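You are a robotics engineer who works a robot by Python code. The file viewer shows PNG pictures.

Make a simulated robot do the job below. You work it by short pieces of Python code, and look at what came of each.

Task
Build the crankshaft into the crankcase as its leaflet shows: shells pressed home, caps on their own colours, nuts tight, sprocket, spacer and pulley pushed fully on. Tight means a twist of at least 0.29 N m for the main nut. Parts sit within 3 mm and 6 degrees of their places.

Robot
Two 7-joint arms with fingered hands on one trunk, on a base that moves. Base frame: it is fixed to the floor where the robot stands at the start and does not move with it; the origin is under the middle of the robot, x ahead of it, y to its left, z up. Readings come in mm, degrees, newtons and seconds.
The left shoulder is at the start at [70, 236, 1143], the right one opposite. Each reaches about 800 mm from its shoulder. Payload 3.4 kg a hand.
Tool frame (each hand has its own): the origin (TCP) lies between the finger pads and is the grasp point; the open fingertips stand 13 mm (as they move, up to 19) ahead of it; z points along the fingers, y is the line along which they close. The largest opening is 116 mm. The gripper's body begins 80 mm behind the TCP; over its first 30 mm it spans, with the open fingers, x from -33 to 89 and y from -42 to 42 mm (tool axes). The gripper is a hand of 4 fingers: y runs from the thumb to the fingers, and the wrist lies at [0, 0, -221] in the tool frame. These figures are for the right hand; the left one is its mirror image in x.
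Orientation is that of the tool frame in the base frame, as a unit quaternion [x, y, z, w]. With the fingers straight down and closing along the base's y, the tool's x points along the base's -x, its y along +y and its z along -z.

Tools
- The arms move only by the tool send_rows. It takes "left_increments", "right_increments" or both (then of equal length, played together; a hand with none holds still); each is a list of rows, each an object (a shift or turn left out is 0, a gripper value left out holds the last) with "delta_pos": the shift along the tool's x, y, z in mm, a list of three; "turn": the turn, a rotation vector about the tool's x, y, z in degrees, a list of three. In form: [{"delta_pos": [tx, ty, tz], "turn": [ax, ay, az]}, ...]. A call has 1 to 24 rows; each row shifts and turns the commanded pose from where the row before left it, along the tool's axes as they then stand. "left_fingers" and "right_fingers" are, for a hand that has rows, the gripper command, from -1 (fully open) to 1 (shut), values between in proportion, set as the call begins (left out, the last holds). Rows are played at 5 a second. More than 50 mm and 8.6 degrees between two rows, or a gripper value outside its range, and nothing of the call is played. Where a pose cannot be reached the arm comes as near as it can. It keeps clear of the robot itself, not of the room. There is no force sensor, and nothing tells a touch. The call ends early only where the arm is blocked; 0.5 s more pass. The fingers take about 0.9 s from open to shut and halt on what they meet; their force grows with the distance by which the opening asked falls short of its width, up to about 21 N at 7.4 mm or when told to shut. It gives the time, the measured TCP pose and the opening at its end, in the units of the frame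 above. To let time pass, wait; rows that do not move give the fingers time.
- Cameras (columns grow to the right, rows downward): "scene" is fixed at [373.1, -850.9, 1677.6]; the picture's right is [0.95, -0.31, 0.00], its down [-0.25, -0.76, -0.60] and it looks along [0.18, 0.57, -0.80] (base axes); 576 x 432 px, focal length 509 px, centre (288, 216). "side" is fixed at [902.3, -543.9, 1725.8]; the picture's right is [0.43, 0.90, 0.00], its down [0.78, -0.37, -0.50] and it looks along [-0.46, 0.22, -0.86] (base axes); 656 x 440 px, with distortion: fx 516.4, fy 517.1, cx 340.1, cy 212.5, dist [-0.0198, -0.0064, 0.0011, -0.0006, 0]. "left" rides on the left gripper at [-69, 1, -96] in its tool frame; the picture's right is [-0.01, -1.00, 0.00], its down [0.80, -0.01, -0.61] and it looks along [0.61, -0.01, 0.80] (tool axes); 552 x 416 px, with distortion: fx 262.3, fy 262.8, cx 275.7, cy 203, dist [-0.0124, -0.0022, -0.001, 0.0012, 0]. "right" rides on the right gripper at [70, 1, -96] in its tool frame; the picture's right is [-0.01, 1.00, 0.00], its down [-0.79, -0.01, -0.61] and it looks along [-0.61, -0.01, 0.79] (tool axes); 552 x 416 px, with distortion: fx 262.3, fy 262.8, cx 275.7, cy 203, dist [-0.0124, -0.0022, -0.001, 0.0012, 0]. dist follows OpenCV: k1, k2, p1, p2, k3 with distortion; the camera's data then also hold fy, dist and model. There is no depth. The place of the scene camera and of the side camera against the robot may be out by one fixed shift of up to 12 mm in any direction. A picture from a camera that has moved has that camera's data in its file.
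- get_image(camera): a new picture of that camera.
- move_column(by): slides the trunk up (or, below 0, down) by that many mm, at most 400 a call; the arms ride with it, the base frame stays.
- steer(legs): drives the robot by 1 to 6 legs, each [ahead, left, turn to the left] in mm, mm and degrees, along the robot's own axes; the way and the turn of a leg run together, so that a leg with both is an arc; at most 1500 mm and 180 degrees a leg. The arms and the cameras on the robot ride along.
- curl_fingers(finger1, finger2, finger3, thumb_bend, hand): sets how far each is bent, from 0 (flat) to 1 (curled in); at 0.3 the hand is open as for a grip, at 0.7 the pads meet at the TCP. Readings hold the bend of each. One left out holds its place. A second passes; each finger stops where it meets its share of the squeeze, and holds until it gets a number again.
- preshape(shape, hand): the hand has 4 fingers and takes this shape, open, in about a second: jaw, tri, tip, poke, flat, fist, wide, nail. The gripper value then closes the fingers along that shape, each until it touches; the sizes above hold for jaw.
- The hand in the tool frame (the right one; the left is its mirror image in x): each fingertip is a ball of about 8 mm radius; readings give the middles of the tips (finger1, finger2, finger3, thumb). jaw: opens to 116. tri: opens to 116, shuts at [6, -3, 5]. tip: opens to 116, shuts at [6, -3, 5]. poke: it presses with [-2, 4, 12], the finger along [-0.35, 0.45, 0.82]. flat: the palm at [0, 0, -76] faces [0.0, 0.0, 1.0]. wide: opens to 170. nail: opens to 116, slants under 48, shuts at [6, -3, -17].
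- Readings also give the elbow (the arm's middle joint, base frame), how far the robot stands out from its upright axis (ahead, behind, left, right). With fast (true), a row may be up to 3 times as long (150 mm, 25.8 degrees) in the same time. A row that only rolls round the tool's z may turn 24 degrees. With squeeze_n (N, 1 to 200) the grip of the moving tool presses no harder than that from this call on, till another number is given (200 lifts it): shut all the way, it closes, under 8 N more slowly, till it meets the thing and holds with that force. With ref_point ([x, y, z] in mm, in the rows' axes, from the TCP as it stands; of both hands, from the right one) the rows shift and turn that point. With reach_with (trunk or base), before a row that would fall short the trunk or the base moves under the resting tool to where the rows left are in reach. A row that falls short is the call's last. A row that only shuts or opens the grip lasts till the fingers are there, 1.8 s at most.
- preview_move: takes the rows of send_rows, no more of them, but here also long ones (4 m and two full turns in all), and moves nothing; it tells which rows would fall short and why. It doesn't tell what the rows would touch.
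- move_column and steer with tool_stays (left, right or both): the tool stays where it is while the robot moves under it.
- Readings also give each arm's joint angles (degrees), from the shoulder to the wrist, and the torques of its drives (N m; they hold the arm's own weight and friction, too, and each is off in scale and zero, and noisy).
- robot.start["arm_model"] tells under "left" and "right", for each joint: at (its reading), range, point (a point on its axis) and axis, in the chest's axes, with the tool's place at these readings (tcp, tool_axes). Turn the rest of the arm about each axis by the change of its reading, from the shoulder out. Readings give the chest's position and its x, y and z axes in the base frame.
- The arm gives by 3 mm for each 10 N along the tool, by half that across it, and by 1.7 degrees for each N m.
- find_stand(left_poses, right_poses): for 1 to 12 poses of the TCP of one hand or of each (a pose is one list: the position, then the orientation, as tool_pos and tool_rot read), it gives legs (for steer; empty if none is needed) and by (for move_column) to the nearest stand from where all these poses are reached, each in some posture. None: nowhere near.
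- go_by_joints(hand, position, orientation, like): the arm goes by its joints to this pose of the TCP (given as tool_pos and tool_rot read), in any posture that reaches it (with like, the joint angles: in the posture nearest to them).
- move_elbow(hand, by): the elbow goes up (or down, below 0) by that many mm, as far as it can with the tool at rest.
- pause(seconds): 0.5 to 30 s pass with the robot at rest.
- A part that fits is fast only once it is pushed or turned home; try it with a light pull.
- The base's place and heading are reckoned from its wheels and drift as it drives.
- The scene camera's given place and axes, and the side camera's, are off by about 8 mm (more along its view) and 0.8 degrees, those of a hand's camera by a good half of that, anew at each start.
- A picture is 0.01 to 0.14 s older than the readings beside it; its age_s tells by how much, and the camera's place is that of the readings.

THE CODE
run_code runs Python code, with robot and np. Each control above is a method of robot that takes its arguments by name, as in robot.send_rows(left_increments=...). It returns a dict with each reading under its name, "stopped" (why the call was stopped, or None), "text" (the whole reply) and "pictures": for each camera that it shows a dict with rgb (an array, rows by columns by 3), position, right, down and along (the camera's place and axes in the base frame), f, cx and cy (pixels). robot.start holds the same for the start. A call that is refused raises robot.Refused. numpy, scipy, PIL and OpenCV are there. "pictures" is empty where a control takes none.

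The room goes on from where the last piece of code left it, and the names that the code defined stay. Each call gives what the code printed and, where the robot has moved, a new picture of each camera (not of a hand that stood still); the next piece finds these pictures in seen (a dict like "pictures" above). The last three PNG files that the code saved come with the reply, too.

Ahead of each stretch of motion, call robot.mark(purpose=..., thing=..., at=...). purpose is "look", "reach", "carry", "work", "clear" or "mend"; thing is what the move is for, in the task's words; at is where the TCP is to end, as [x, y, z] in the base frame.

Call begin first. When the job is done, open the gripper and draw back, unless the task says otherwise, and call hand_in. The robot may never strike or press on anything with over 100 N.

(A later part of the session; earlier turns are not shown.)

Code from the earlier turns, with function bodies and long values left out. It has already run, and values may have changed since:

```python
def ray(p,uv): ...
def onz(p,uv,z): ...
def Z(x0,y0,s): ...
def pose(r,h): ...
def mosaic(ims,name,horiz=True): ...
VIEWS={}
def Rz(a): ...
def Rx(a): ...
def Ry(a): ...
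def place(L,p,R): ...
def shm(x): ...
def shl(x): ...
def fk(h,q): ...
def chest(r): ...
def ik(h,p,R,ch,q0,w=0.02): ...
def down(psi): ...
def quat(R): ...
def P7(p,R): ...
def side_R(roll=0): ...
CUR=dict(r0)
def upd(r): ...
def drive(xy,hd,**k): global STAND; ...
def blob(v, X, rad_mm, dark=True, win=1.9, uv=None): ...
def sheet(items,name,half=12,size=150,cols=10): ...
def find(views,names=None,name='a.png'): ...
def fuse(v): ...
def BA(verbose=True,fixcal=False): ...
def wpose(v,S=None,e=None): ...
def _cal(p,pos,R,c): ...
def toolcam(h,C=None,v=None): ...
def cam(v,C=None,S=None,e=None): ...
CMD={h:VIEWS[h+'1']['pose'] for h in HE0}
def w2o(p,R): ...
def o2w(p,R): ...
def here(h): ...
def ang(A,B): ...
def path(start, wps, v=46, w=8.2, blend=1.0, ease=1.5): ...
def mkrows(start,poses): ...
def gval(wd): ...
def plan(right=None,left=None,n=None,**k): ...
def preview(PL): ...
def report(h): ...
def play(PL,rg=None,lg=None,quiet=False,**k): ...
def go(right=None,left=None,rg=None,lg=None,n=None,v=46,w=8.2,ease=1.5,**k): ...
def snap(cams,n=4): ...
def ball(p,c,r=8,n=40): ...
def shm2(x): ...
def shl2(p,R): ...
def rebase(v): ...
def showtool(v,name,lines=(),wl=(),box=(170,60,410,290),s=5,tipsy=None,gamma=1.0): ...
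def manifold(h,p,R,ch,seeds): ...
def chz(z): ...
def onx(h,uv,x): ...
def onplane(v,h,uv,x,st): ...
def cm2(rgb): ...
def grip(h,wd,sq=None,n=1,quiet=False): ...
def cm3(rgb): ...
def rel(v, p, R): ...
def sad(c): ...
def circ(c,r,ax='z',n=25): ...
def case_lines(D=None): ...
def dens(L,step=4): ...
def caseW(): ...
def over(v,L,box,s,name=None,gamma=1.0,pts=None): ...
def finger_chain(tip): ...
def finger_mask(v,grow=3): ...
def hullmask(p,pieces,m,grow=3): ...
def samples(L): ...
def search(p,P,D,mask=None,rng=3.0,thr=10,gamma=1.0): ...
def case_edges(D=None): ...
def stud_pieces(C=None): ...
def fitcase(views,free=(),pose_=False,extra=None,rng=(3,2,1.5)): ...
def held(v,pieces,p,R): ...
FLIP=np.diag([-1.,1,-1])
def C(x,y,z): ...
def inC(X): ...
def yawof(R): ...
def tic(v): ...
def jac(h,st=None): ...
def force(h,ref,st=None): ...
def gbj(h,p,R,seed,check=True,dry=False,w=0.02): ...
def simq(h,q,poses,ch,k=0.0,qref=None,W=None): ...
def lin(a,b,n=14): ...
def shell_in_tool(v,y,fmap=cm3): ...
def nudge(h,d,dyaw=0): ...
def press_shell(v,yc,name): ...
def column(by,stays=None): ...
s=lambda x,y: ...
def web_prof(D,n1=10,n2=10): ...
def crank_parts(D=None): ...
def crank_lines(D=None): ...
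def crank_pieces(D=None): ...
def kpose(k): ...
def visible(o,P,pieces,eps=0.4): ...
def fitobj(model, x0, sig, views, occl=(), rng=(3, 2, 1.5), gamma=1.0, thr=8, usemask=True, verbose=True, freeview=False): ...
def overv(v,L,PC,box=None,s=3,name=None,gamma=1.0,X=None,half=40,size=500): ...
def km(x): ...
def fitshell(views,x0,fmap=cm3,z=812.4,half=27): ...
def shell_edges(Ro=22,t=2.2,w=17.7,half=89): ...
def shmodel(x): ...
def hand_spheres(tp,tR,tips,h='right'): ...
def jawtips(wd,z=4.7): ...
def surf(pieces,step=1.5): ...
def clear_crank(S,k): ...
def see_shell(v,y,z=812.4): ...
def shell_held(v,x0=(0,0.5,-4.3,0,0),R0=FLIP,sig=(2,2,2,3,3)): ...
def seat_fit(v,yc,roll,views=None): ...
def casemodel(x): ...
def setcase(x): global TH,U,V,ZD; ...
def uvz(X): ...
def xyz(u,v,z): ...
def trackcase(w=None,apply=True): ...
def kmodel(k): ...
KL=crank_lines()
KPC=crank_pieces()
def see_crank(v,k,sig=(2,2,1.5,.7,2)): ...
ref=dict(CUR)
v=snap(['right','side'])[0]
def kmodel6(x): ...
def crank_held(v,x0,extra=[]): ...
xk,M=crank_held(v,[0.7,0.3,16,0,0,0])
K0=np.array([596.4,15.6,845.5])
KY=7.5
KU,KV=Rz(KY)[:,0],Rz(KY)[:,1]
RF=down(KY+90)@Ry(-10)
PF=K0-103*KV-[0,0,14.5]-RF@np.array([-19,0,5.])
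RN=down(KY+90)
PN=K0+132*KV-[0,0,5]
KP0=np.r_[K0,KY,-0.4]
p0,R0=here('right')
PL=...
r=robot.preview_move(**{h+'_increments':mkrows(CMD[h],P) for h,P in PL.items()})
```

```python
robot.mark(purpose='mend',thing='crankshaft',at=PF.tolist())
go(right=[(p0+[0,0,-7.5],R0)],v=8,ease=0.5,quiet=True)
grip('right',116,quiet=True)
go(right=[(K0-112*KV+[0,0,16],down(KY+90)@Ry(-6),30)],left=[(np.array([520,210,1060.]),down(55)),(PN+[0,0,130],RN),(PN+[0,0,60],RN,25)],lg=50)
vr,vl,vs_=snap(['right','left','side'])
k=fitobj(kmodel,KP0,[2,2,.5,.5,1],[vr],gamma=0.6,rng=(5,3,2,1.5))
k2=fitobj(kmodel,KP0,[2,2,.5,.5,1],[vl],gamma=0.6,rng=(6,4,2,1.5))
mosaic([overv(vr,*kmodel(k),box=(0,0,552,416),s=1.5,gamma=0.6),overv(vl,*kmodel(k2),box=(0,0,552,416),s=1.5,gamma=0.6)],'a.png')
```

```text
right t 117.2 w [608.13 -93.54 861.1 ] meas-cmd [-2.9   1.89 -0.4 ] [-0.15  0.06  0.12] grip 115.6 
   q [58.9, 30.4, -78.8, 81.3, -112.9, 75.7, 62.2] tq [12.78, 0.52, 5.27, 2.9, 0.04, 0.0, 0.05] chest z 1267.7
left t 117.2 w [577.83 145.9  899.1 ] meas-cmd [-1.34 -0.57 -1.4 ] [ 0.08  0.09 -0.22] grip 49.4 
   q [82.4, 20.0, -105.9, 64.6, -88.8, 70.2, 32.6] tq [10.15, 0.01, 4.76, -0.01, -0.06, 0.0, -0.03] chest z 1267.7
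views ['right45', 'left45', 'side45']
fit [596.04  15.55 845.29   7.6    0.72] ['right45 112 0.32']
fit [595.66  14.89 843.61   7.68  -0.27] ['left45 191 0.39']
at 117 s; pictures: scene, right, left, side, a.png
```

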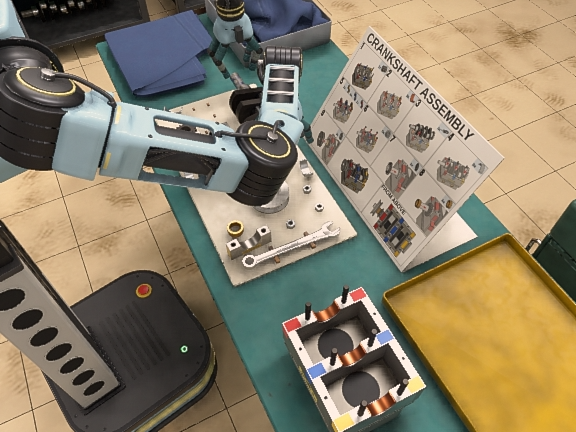

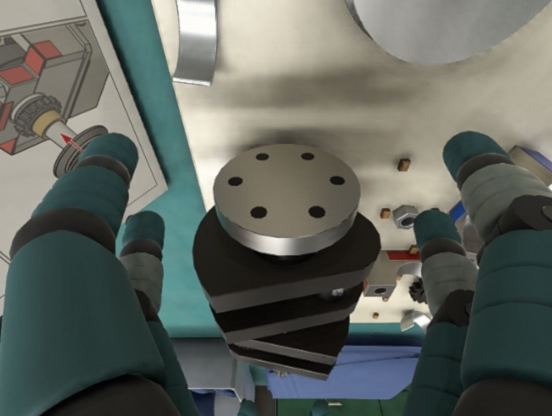

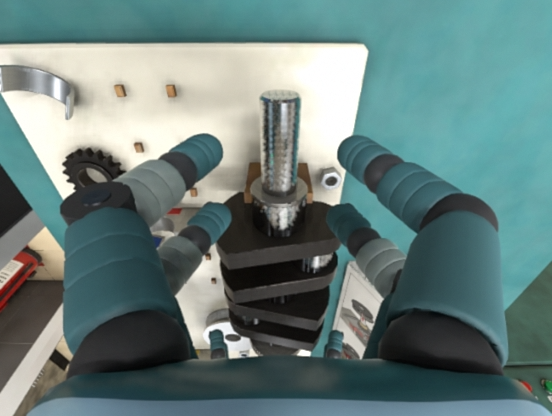

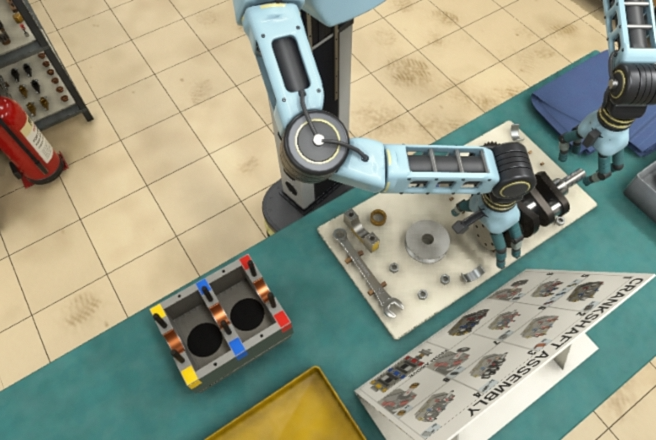

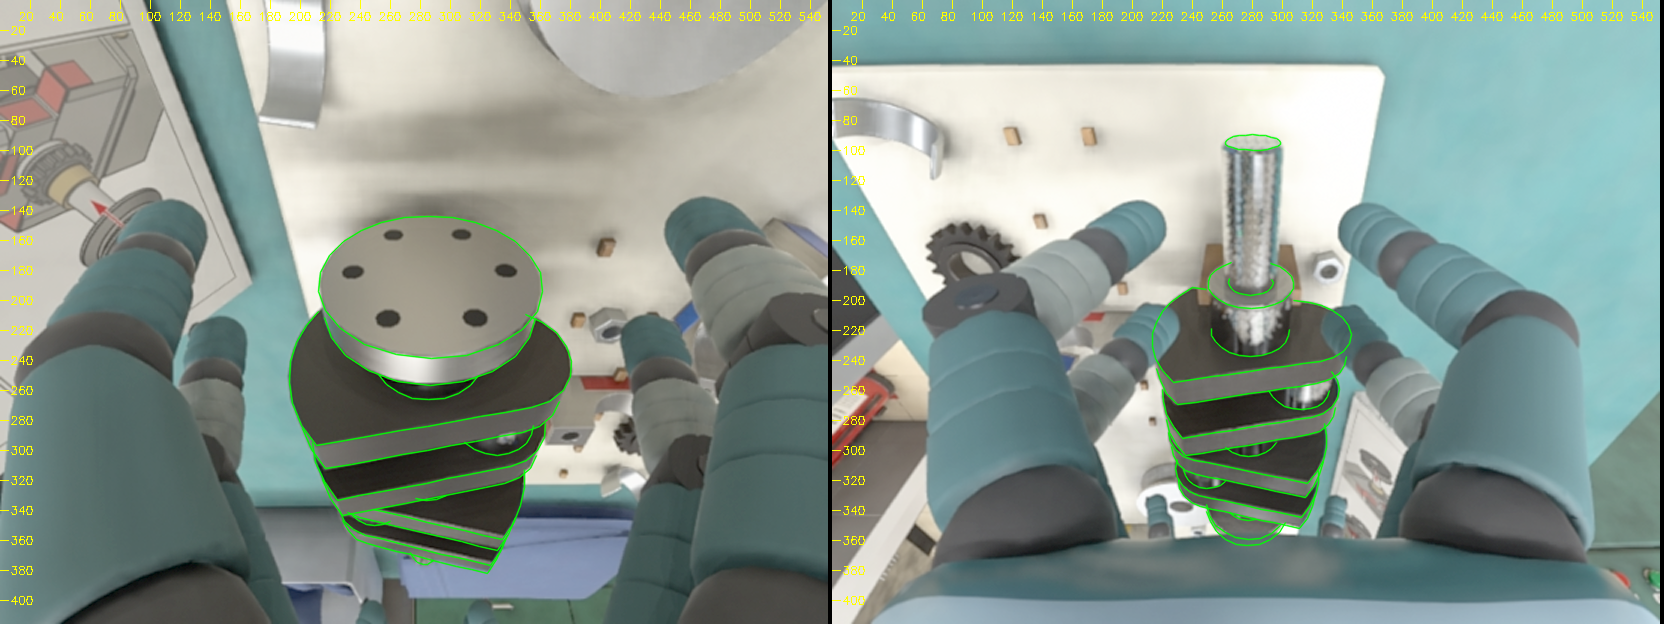

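```python
robot.mark(purpose='reach',thing='crankshaft',at=PF.tolist())
dR=np.r_[k[:2],845.4]-K0; dL=np.r_[k2[:2],844.5]-K0
go(right=[(PF+dR+[1.2,-1,18],RF),(PF+dR+[1.2,-1,0],RF)],left=[(PN+dL+[0.5,0.3,25],RN),(PN+dL+[0.5,0.3,0],RN)],rg=84,v=14,ease=2)
vr,vl=snap(['right','left'])
k=fitobj(kmodel,k,[2,2,1,.5,1],[vr],gamma=0.6,rng=(5,3,2,1.5)); k2=fitobj(kmodel,k2,[2,2,1,.5,1],[vl],gamma=0.6,rng=(6,4,2,1.5))
def tips_in(v,p,R):
    tp,tR=wpose(v); return (tp+VIEWS[v]['tips']@tR.T-p)@R
print(tips_in(vr,*kpose(k))); print(tips_in(vl,*kpose(k2)))
mosaic([overv(vr,*kmodel(k),box=(0,0,552,416),s=1.5,gamma=0.6),overv(vl,*kmodel(k2),box=(0,0,552,416),s=1.5,gamma=0.6)],'a.png')
```

```text
right t 119.4 w [ 611.58 -105.95  830.8 ] meas-cmd [-1.67  1.02 -1.72] [-0.33  0.03  0.06] grip 84.8 
   q [55.0, 32.7, -78.2, 79.6, -112.4, 68.8, 58.0] tq [11.93, 1.85, 5.2, 2.88, 0.05, -0.19, -0.02] chest z 1267.7
left t 119.4 w [576.63 146.21 838.8 ] meas-cmd [-2.31  0.13 -0.7 ] [ 0.08  0.09 -0.22] grip 49.4 
   q [75.3, 15.3, -107.0, 54.8, -90.2, 64.7, 28.9] tq [9.89, -0.15, 4.11, 0.12, -0.12, 0.02, 0.04] chest z 1267.7
views ['right46', 'left46']
fit [595.76  15.04 845.17   7.69   0.85] ['right46 49 0.23']
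fit [595.7   14.44 844.26   7.77  -0.67] ['left46 64 0.38']
[[ -49.24 -139.65  -22.39]
 [ -49.66 -102.08  -16.06]
 [  50.93 -101.83  -14.79]
 [  50.25 -139.6   -21.17]]
[[-33.73 151.95  -9.84]
 [-34.23 113.55 -10.53]
 [ 31.96 113.64 -11.8 ]
 [ 31.67 151.64 -10.2 ]]
at 119 s; pictures: scene, right, left, side, a.png
```

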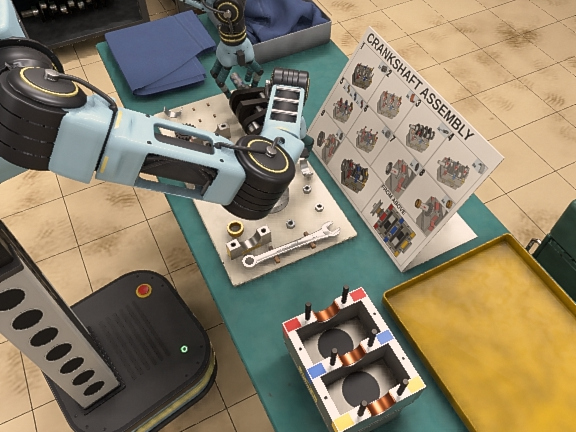

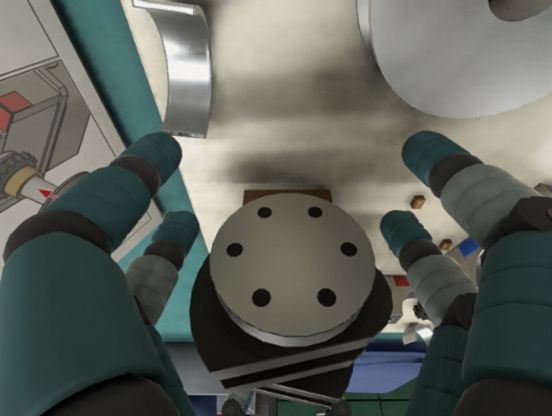

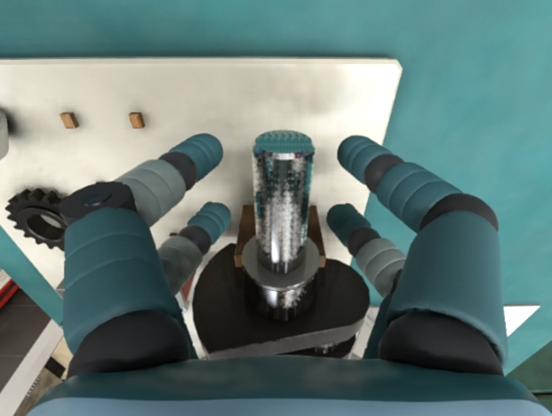

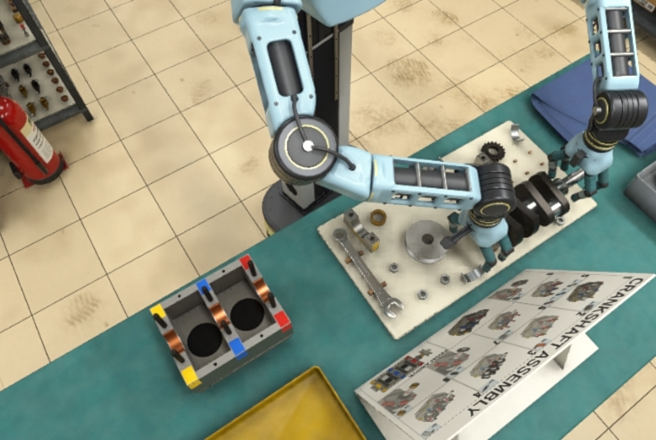

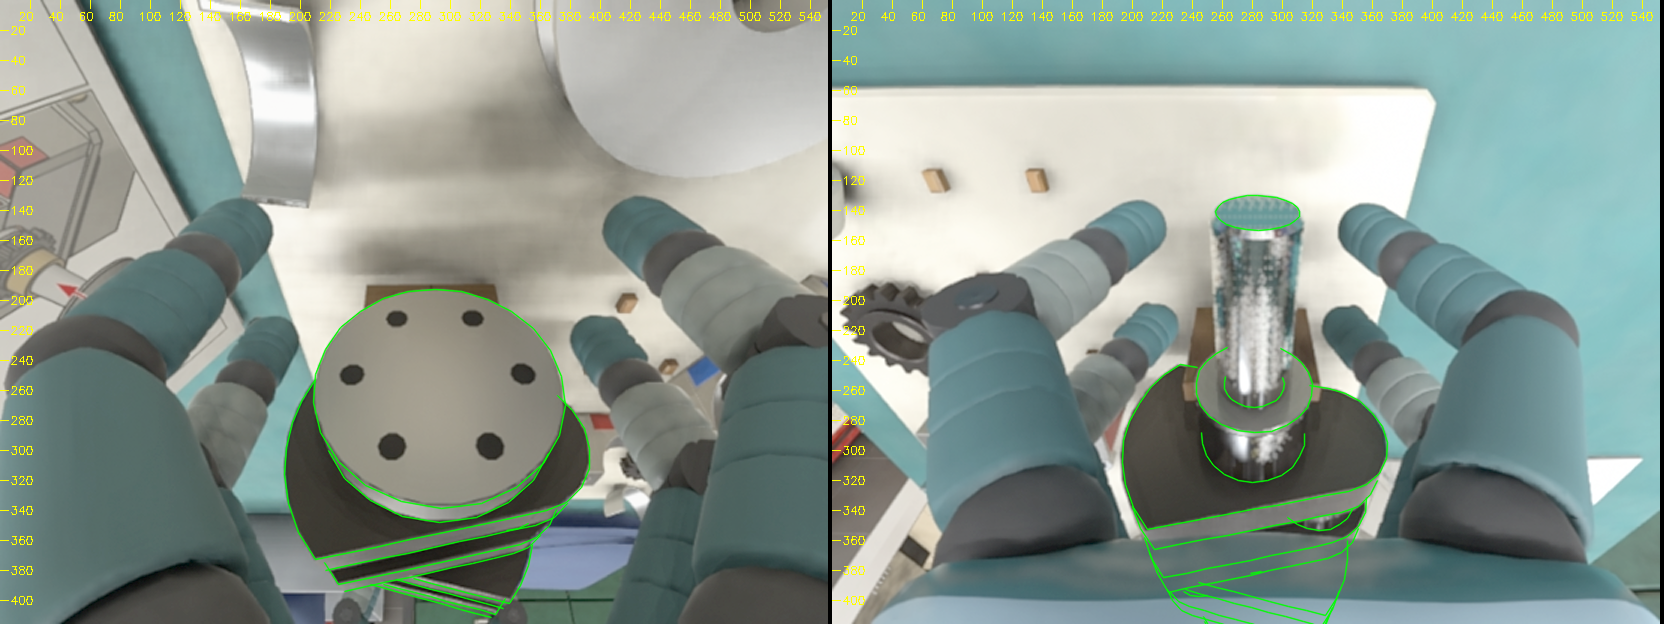

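```python
pr,Rr=here('right'); pl,Rl=here('left')
go(right=[(pr-1.0*KV-0.5*KU,Rr)],left=[(pl+1.0*KU,Rl)],lg=0,squeeze_n=200,v=5,ease=0.3,n=4,quiet=True)
upd(robot.curl_fingers(finger2=0.7,finger3=0.7,hand='right')); print(CUR['right_fingertips'],CUR['left_fingertips'],CUR['left_grip_width'])
ref=dict(CUR); pr,Rr=here('right'); pl,Rl=here('left')
robot.mark(purpose='carry',thing='crankshaft',at=C(0,-121,-12).tolist())
go(right=[(pr+[0,0,16],Rr)],left=[(pl+[0,0,16],Rl)],v=4,ease=1.5); force('right',ref); force('left',ref); print(CUR['right_fingertips'],CUR['left_fingertips'])
vr,vl,_=snap(['right','left','side'])
def see6(v,x0,sig=(2,2,4,.7,2,1.5),rng=(6,4,2,1.5)):
    x=fitobj(kmodel6,x0,sig,[v],gamma=0.6,rng=rng); print(tips_in(v,x[:3],Rz(x[3])@Rx(x[5])@Ry(x[4]))); return x
kr=see6(vr,np.r_[k,0]+[0,0,10,0,0,0]); kl=see6(vl,np.r_[k2,0]+[0,0,10,0,0,0])
mosaic([overv(vr,*kmodel6(kr),box=(0,0,552,416),s=1.5,gamma=0.6),overv(vl,*kmodel6(kl),box=(0,0,552,416),s=1.5,gamma=0.6)],'a.png')
```

```text
[[19.3, 49.9, 4.8], [-18.7, 35.1, 7.8], [-19.1, -35.6, 8.2], [19.1, -49.6, 5.0]] [[-18.8, 3.6, 0.8], [18.7, 5.0, 2.1], [19.0, -6.2, 2.1], [-19.1, -5.4, 0.8]] 10.2
right t 126.0 w [ 611.27 -107.95  847.7 ] meas-cmd [-1.61  0.08 -0.82] [-0.09  0.12  0.06] grip 84.7 
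   q [55.8, 34.9, -77.5, 83.6, -112.0, 70.6, 59.5] tq [14.33, 1.06, 6.77, 2.85, 0.23, -0.09, -0.01] chest z 1267.4
left t 126.0 w [578.42 145.6  854.4 ] meas-cmd [-1.5 -0.6 -1.1] [ 0.79  0.38 -0.06] grip 10.1 
   q [77.5, 16.6, -107.0, 58.2, -90.5, 66.6, 31.1] tq [16.91, 2.88, 7.64, -2.54, -0.84, 0.34, 0.02] chest z 1267.4
   push on the world F [3.69 1.11 5.32] M [-0.43  0.77  0.15]
   push on the world F [0.58 6.53 2.7 ] M [-0.7   0.28 -0.01]
[[19.3, 49.9, 4.8], [-18.8, 38.3, 7.7], [-19.1, -38.1, 8.1], [19.1, -49.6, 5.0]] [[-18.8, 3.6, 0.8], [18.7, 5.0, 2.1], [19.0, -6.2, 2.1], [-19.1, -5.5, -0.5]]
views ['right47', 'left47', 'side47']
fit [599.53  15.14 858.34   7.87   1.53   0.49] ['right47 15 0.22']
[[ -54.   -141.4   -18.74]
 [ -42.3  -103.39  -15.1 ]
 [  34.09 -103.42  -13.57]
 [  45.47 -141.67  -16.46]]
fit [594.72  14.58 848.36   7.93  -6.16   4.22] ['left47 18 0.20']
[[ -1.33 150.64  -6.01]
 [ -2.96 113.14  -4.94]
 [  8.16 112.74  -6.17]
 [  7.86 150.93  -5.75]]
at 126 s; pictures: scene, right, left, side, a.png
```

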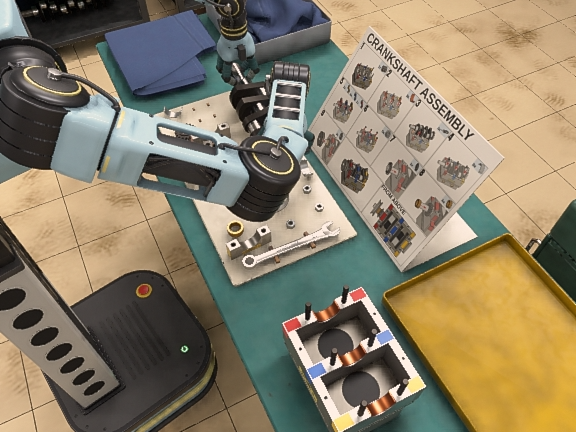

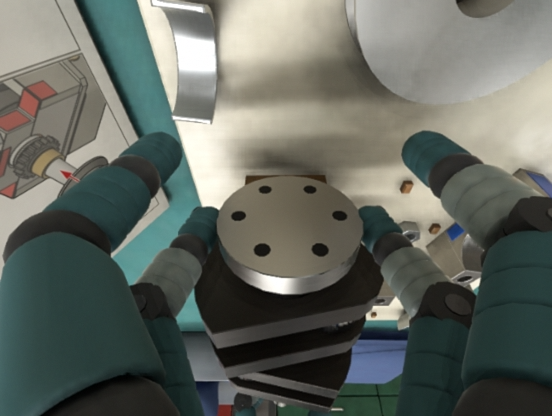

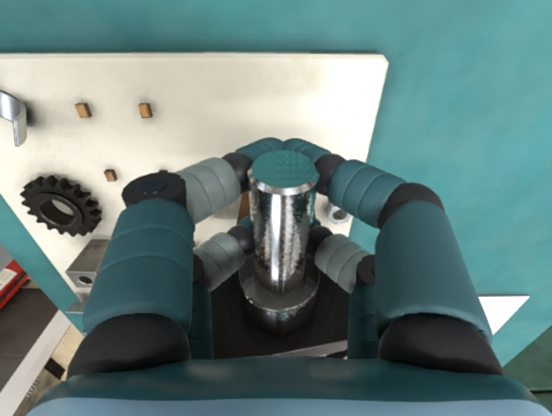

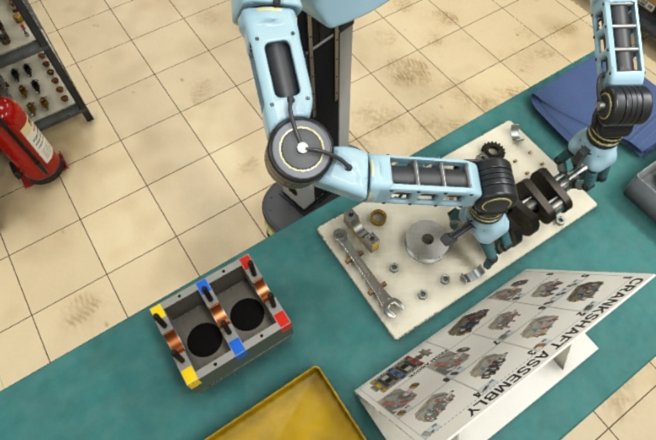

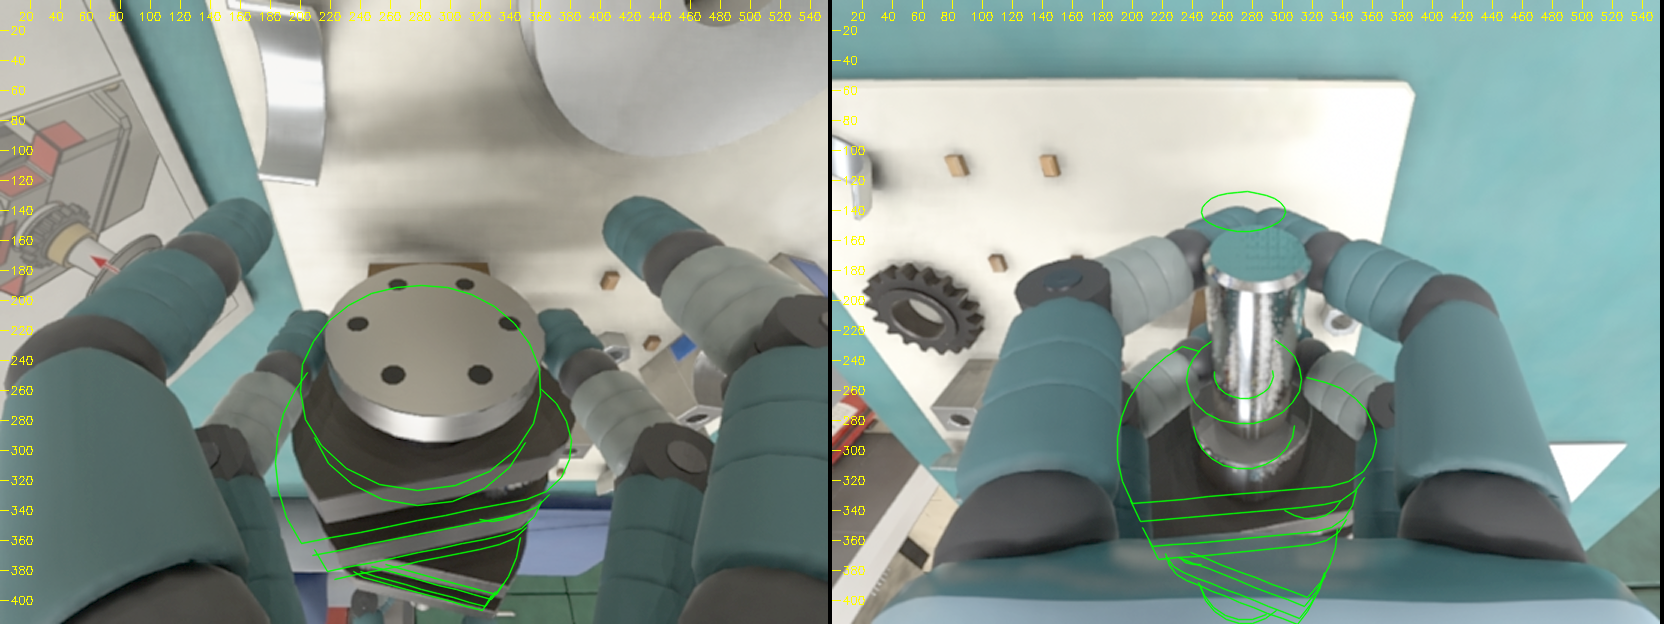

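```python
force('left',VIEWS['left46']['state'])
best=None
for tilt in(4,5.5,7,8.5):
    x0=np.r_[595.8,14.5,845.3+84*np.tan(np.radians(tilt)),7.7,0,tilt]
    x=fitobj(kmodel6,x0,[2,3,3,.7,3,1.5],[vr,vl,'side47'],gamma=0.6,rng=(5,4,2,1.5))
    if tilt==7: kx=x
print(tips_in(vr,kx[:3],Rz(kx[3])@Rx(kx[5])@Ry(kx[4]))); print(tips_in(vl,kx[:3],Rz(kx[3])@Rx(kx[5])@Ry(kx[4])))
AG3=fitobj(shmodel,[658,-137,812.4,100,0],[3,3,.3,8,1],['right46','right45','side0','scene0'],rng=(6,4,2,1.5)); print(uvz(AG3[:3]))
mosaic([overv(vr,*kmodel6(kx),box=(100,0,452,416),s=1.5,gamma=0.6),overv(vl,*kmodel6(kx),box=(100,100,452,416),s=1.5,gamma=0.6),overv('right46',*shmodel(AG3),box=(100,0,260,170),s=3)],'a.png')
```

```text
push on the world F [ 3.09  6.35 13.89] M [-0.64  0.66 -0.01]
fit [595.37  15.62 851.16   7.15   0.53   4.15] ['right47 31 0.42', 'left47 21 0.39', 'side47 216 0.48']
fit [596.27  14.04 854.22   7.15   0.48   5.76] ['right47 54 0.69', 'left47 7 0.50', 'side47 211 0.33']
fit [596.31  13.22 856.03   7.37   0.56   6.9 ] ['right47 69 0.41', 'left47 13 0.58', 'side47 212 0.33']
fit [596.49  12.98 856.57   7.28   0.33   7.16] ['right47 66 0.35', 'left47 12 0.53', 'side47 217 0.35']
[[ -49.8  -141.16    0.3 ]
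 [ -38.33 -102.92   -0.54]
 [  38.07 -102.34   -0.38]
 [  49.69 -140.61    0.82]]
[[ -3.36 150.79 -20.99]
 [ -4.75 113.36 -18.36]
 [  6.45 113.06 -18.28]
 [  5.74 151.23 -19.69]]
fit [ 658.34 -137.4   808.79   88.47    0.02] ['right46 57 0.64', 'right45 42 0.47', 'side0 83 0.43', 'scene0 76 0.52']
[ 635.16 -221.04  808.79]
at 126 s; pictures: a.png
```

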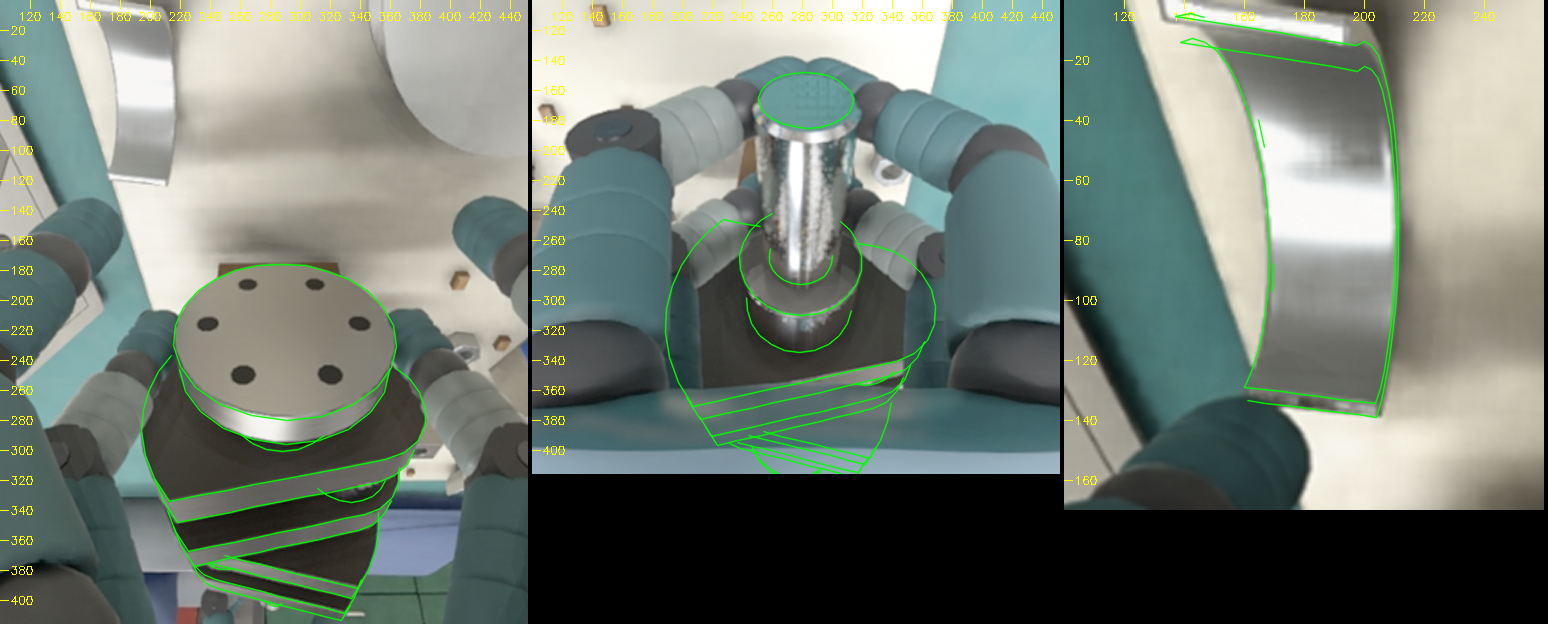

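```python
robot.mark(purpose='mend',thing='crankshaft',at=PF.tolist())
pl1,Rl1=here('left')
R2=Rr@Ry(1.5); ballp=pr+Rr@np.array([-19,0,5.])
go(right=[(ballp-[0,0,2.0]-R2@np.array([-19,0,5.]),R2)],left=[(pl1+[0,0,-25],Rl1)],rg=82,v=6,ease=1.5); force('left',VIEWS['left46']['state'])
vr,vl,vs_=snap(['right','left','side'])
kx=fitobj(kmodel6,[596,14.5,846,7.5,0.5,0.5],[2,3,3,.7,3,1.5],[vr,vs_],gamma=0.6,rng=(5,4,2,1.5))
kr=see6(vr,kx,sig=(2,2,1,.5,2,.5),rng=(3,2,1.5))
mosaic([overv(vr,*kmodel6(kr),box=(100,0,452,416),s=1.5,gamma=0.6),overv(vl,*kmodel6(kx),box=(100,100,452,416),s=1.5,gamma=0.6)],'a.png')
```

```text
right t 128.5 w [ 611.17 -108.15  831.2 ] meas-cmd [-1.7  -0.17  0.16] [-0.23  0.37  0.16] grip 82.1 
   q [55.1, 32.8, -78.5, 80.0, -112.8, 69.9, 58.5] tq [12.2, 1.53, 5.25, 2.72, 0.09, -0.08, 0.02] chest z 1268.4
left t 128.5 w [576.93 147.71 827.7 ] meas-cmd [-3.   1.5 -2.8] [-0.01  0.16  0.1 ] grip 10.0 
   q [74.2, 14.5, -107.0, 53.0, -90.5, 64.2, 28.3] tq [15.09, -1.74, 7.0, 0.37, -0.11, 0.03, -0.02] chest z 1268.4
   push on the world F [ 2.06 -1.74 10.69] M [ 0.33  0.48 -0.06]
views ['right48', 'left48', 'side48']
fit [596.69  15.41 846.2    7.44   0.63  -0.02] ['right48 40 0.20', 'side48 197 0.31']
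fit [596.76  15.28 847.62   7.4    0.53   0.78] ['right48 42 0.21']
[[ -48.89 -142.82  -22.62]
 [ -49.97 -105.41  -17.24]
 [  48.62 -104.22  -16.52]
 [  48.91 -142.    -21.44]]
at 129 s; pictures: scene, right, left, side, a.png
```

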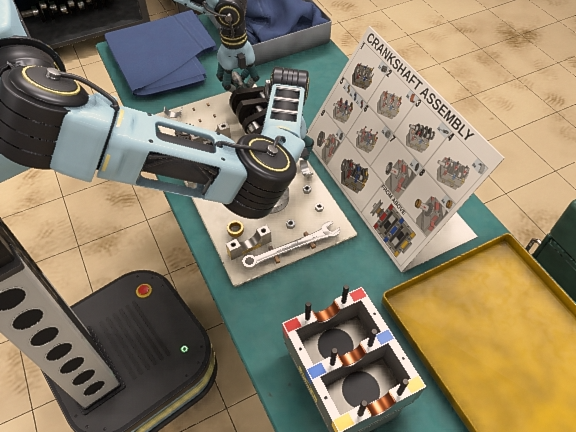

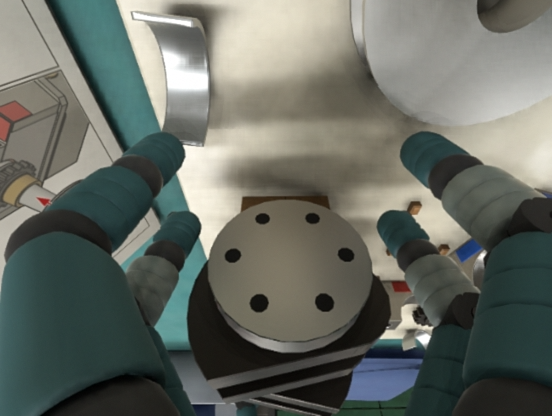

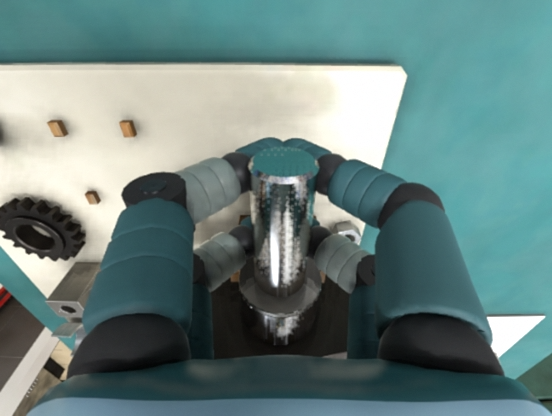

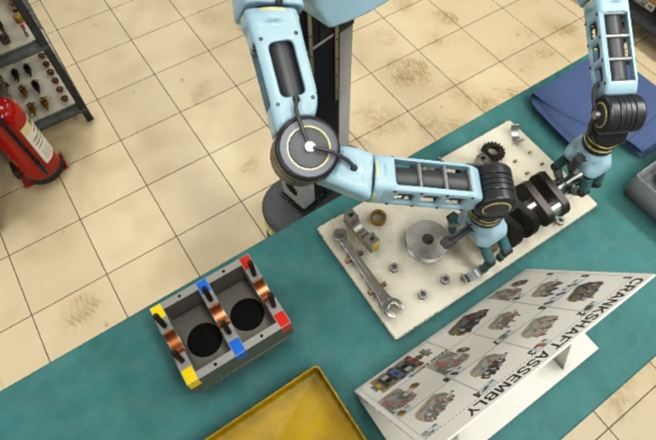

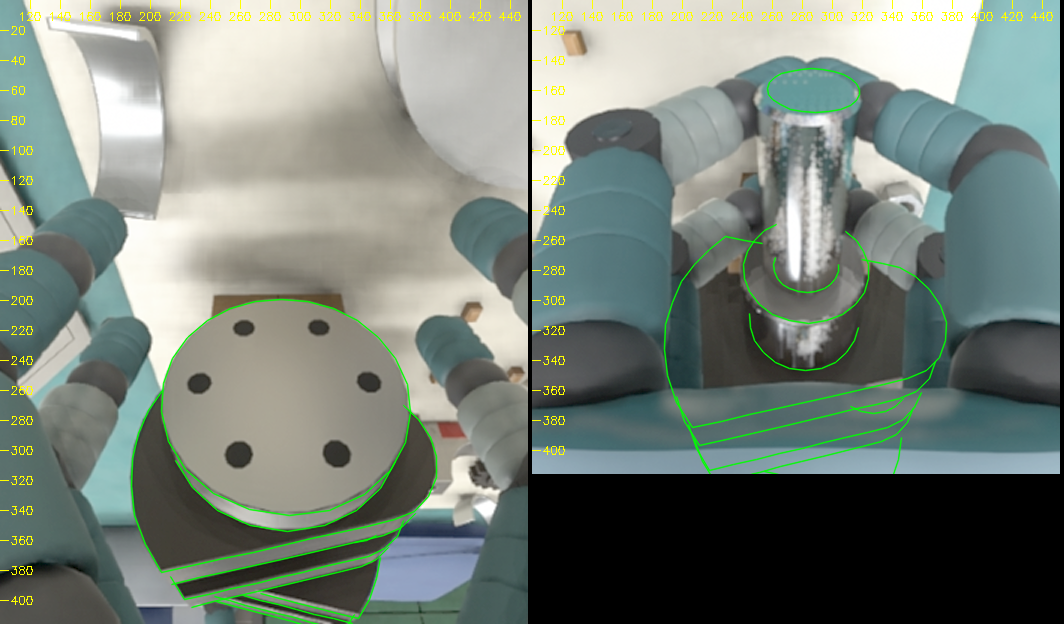

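```python
pr,Rr=here('right'); refR=dict(CUR)
go(right=[(pr+2.3*KV+0.5*KU,Rr)],v=5,ease=0.3,quiet=True)
grip('right',0,sq=200,n=3); force('right',refR)
vr,vs_=snap(['right','side'])
kr=see6(vr,kr,sig=(2,2,3,.5,2,1.5))
overv(vr,*kmodel6(kr),box=(100,100,452,416),s=2.5,gamma=0.6,name='a.png')
```

```text
right t 134.9 w [ 610.88 -105.45  829.1 ] meas-cmd [-2.19  0.18 -1.94] [-0.23  0.37  0.16] grip 13.3 
   q [55.2, 32.2, -78.6, 79.4, -113.0, 69.9, 58.7] tq [13.83, 1.42, 6.27, 3.29, 0.13, -0.26, 0.03] chest z 1268.4
   tips [[18.3, 7.3, 4.1], [-19.0, 32.2, 3.8], [-18.6, -32.8, 3.7], [18.6, -2.3, 3.8]]
   push on the world F [-0.31 -0.3   3.54] M [ 0.13 -0.12 -0.03]
views ['right49', 'side49']
fit [596.91  15.53 846.87   7.3    0.89   0.82] ['right49 20 0.15']
[[  -6.78 -139.16  -22.46]
 [ -31.91 -102.34  -17.53]
 [  33.09 -102.42  -16.95]
 [   2.82 -139.45  -22.12]]
at 136 s; pictures: scene, right, side, a.png
```

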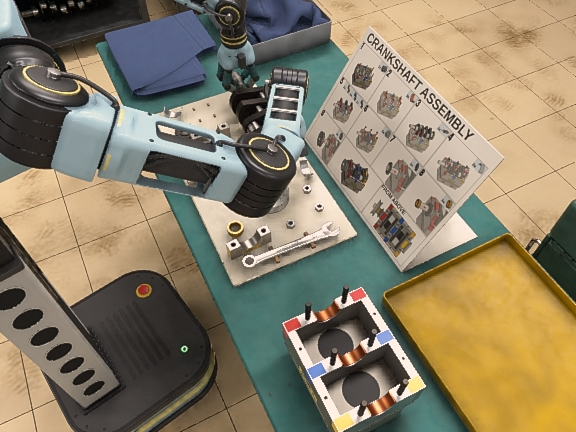

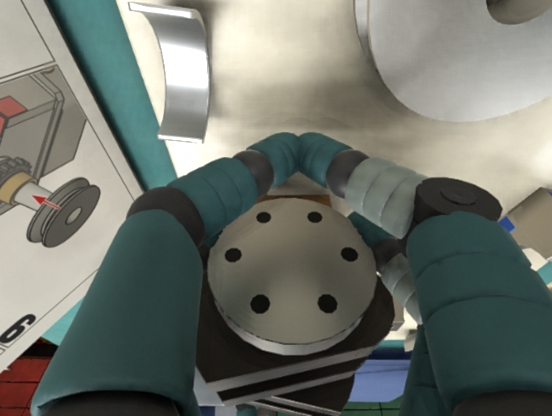

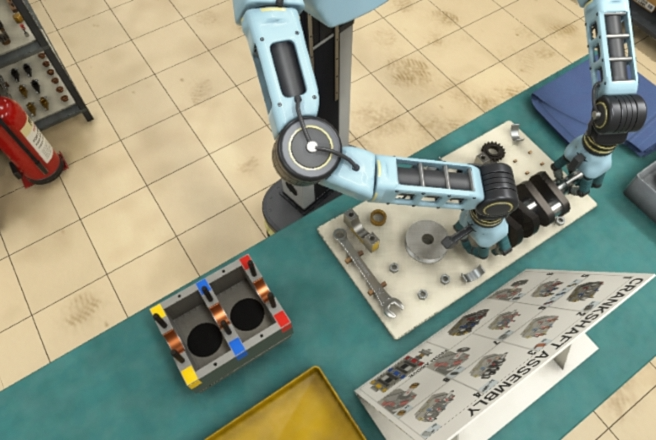

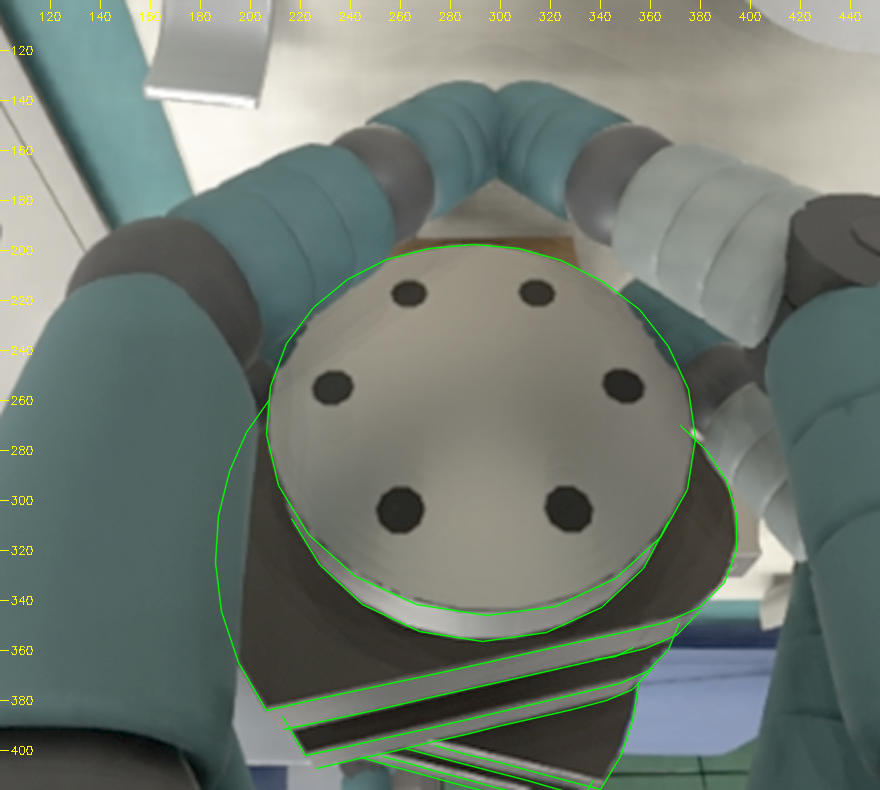

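```python
robot.mark(purpose='carry',thing='crankshaft',at=C(0,-121,-12).tolist())
pr,Rr=here('right'); pl,Rl=here('left')
go(right=[(pr+[0,0,17],Rr)],left=[(pl+[0,0,15],Rl)],v=4,ease=1.5); force('right',refR); force('left',VIEWS['left46']['state']); print(CUR['right_fingertips'],CUR['left_fingertips'])
vr,vl,vs_=snap(['right','left','side'])
kr=see6(vr,kr+[0,0,13,0,0,0],sig=(2,2,4,.5,2,1.5))
kx=fitobj(kmodel6,kr,[2,3,3,.7,3,1.5],[vr,vs_],gamma=0.6,rng=(5,4,2,1.5))
overv(vr,*kmodel6(kr),box=(100,100,452,416),s=2.5,gamma=0.6,name='a.png')
```

```text
right t 137.9 w [ 611.58 -105.75  838.  ] meas-cmd [ -1.49  -0.12 -10.04] [-0.96  0.25  0.07] grip 13.3 
   q [56.1, 32.8, -78.6, 81.5, -113.1, 71.8, 60.2] tq [22.62, -2.83, 13.68, 7.94, 1.09, -2.0, 0.05] chest z 1267.5
left t 137.9 w [578.43 146.5  841.6 ] meas-cmd [-1.5  0.3 -3.9] [0.22 0.42 0.1 ] grip 9.6 
   q [76.2, 16.4, -106.9, 57.2, -90.7, 65.6, 30.5] tq [15.83, -5.75, 9.17, 2.43, 1.02, -0.3, -0.05] chest z 1267.5
   push on the world F [-1.54  4.54 24.04] M [ 0.49 -0.21 -0.07]
   push on the world F [ 4.5  -8.08 13.45] M [ 0.46  1.18 -0.09]
[[18.3, 7.3, 4.1], [-19.4, 33.3, 4.8], [-18.3, -33.5, 4.5], [18.6, -2.3, 3.8]] [[-18.8, 3.6, 0.8], [19.0, 5.4, 2.4], [19.0, -6.2, 2.1], [-19.0, -6.2, 0.0]]
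views ['right50', 'left50', 'side50']
fit [596.91  15.53 859.87   7.3    0.89   0.82] []
[[  -6.91 -139.73  -25.84]
 [ -33.07 -102.29  -22.31]
 [  33.73 -103.19  -21.62]
 [   2.69 -140.03  -25.5 ]]
fit [597.04  15.24 855.55   7.28  -1.32   1.49] ['right50 17 0.24', 'side50 198 0.28']
at 140 s; pictures: scene, right, left, side, a.png
```

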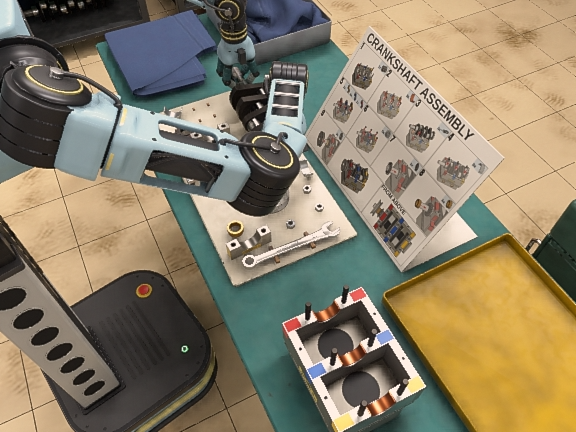

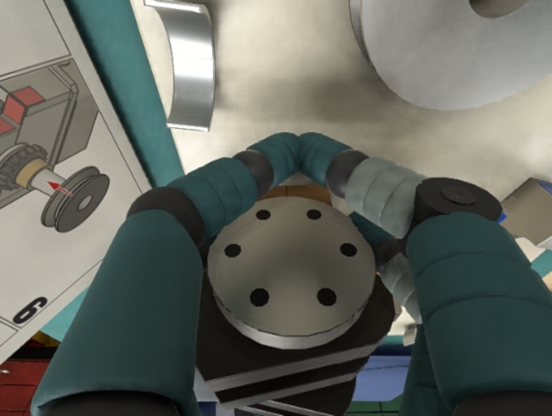

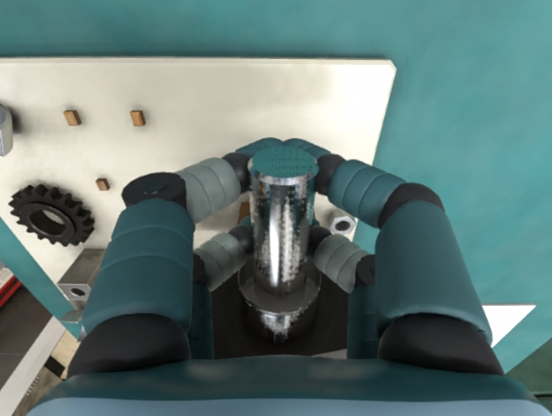

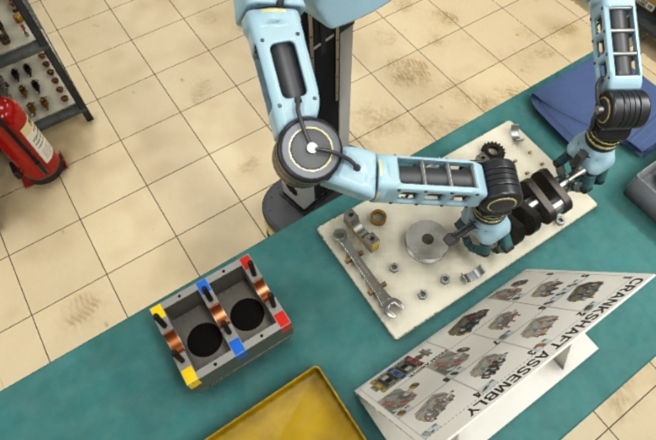

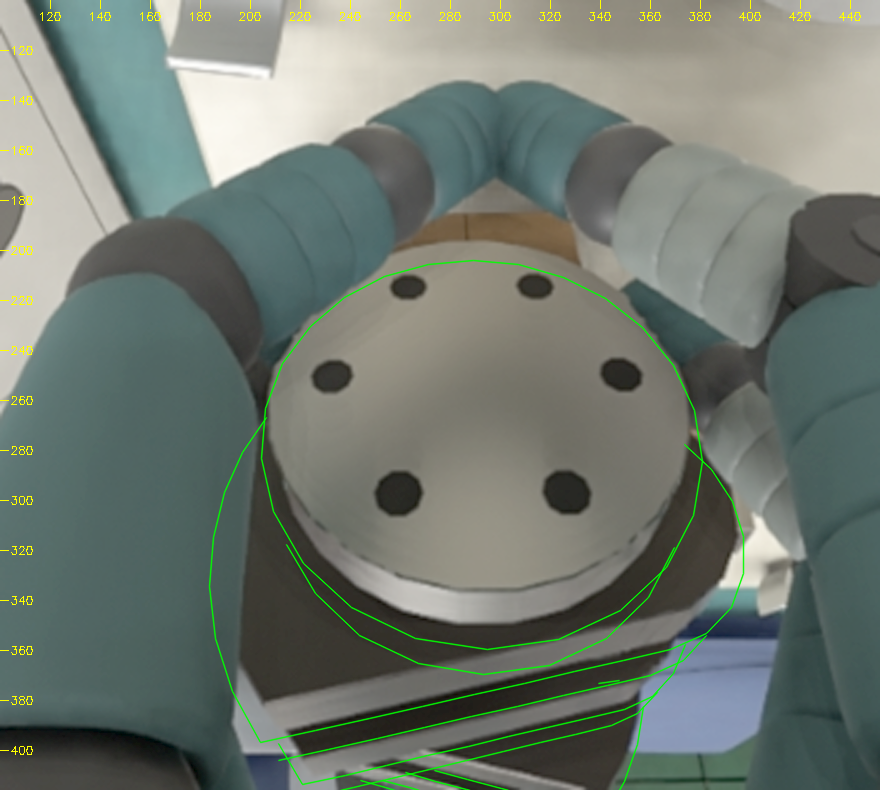

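```python
def holes(v,guess):
    out=[]
    for u in guess:
        p=cam(v); X=p['position']+ray(p,u)[0]*100; out.append(blob(v,X,3.0,uv=u,win=1.7))
    return np.array(out)
z=Z(100,100,2.5); g0=[z(408,286),z(535,286),z(332,376),z(621,375),z(399,492),z(567,492)]
h50=holes('right50',g0); h49=holes('right49',h50+[0,3]); print((h50-h49).mean(0))
w=snap(['right'])[0]; h=holes(w,h50); print((h-h50).mean(0))
pr,Rr=here('right'); pl,Rl=here('left')
go(right=[(pr+[0,0,24],Rr)],left=[(pl+[0,0,19],Rl)],v=6,ease=1.5); force('right',refR); force('left',VIEWS['left46']['state']); print(CUR['right_fingertips'])
vr,vl,vs_=snap(['right','left','side']); h2=holes(vr,h); print((h2-h).mean(0))
```

```text
[-0.65 -4.62]
views ['right51']
[-0.   -0.01]
right t 144.2 w [ 612.37 -106.56  860.8 ] meas-cmd [ -0.69  -0.92 -11.24] [-0.9   0.51 -0.08] grip 13.3 
   q [57.6, 34.2, -77.7, 84.6, -112.2, 74.3, 61.5] tq [22.8, -1.71, 13.77, 7.45, 1.05, -1.57, 0.03] chest z 1269.3
left t 144.2 w [579.13 146.8  862.2 ] meas-cmd [-0.8  0.6 -2.3] [ 0.06  0.25 -0.14] grip 9.9 
   q [78.9, 17.6, -107.8, 60.1, -89.1, 66.4, 31.4] tq [15.95, -3.54, 9.12, 1.37, 0.55, -0.17, -0.03] chest z 1269.3
   push on the world F [-1.51  2.37 25.26] M [ 0.51 -0.06 -0.03]
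   push on the world F [ 2.83 -5.05 14.18] M [ 0.32  0.75 -0.07]
[[18.3, 7.3, 4.1], [-19.4, 33.3, 4.8], [-18.3, -33.5, 4.5], [18.6, -2.3, 3.8]]
views ['right52', 'left52', 'side52']
[-0.13  0.21]
at 146 s; pictures: scene, right, left, side
```

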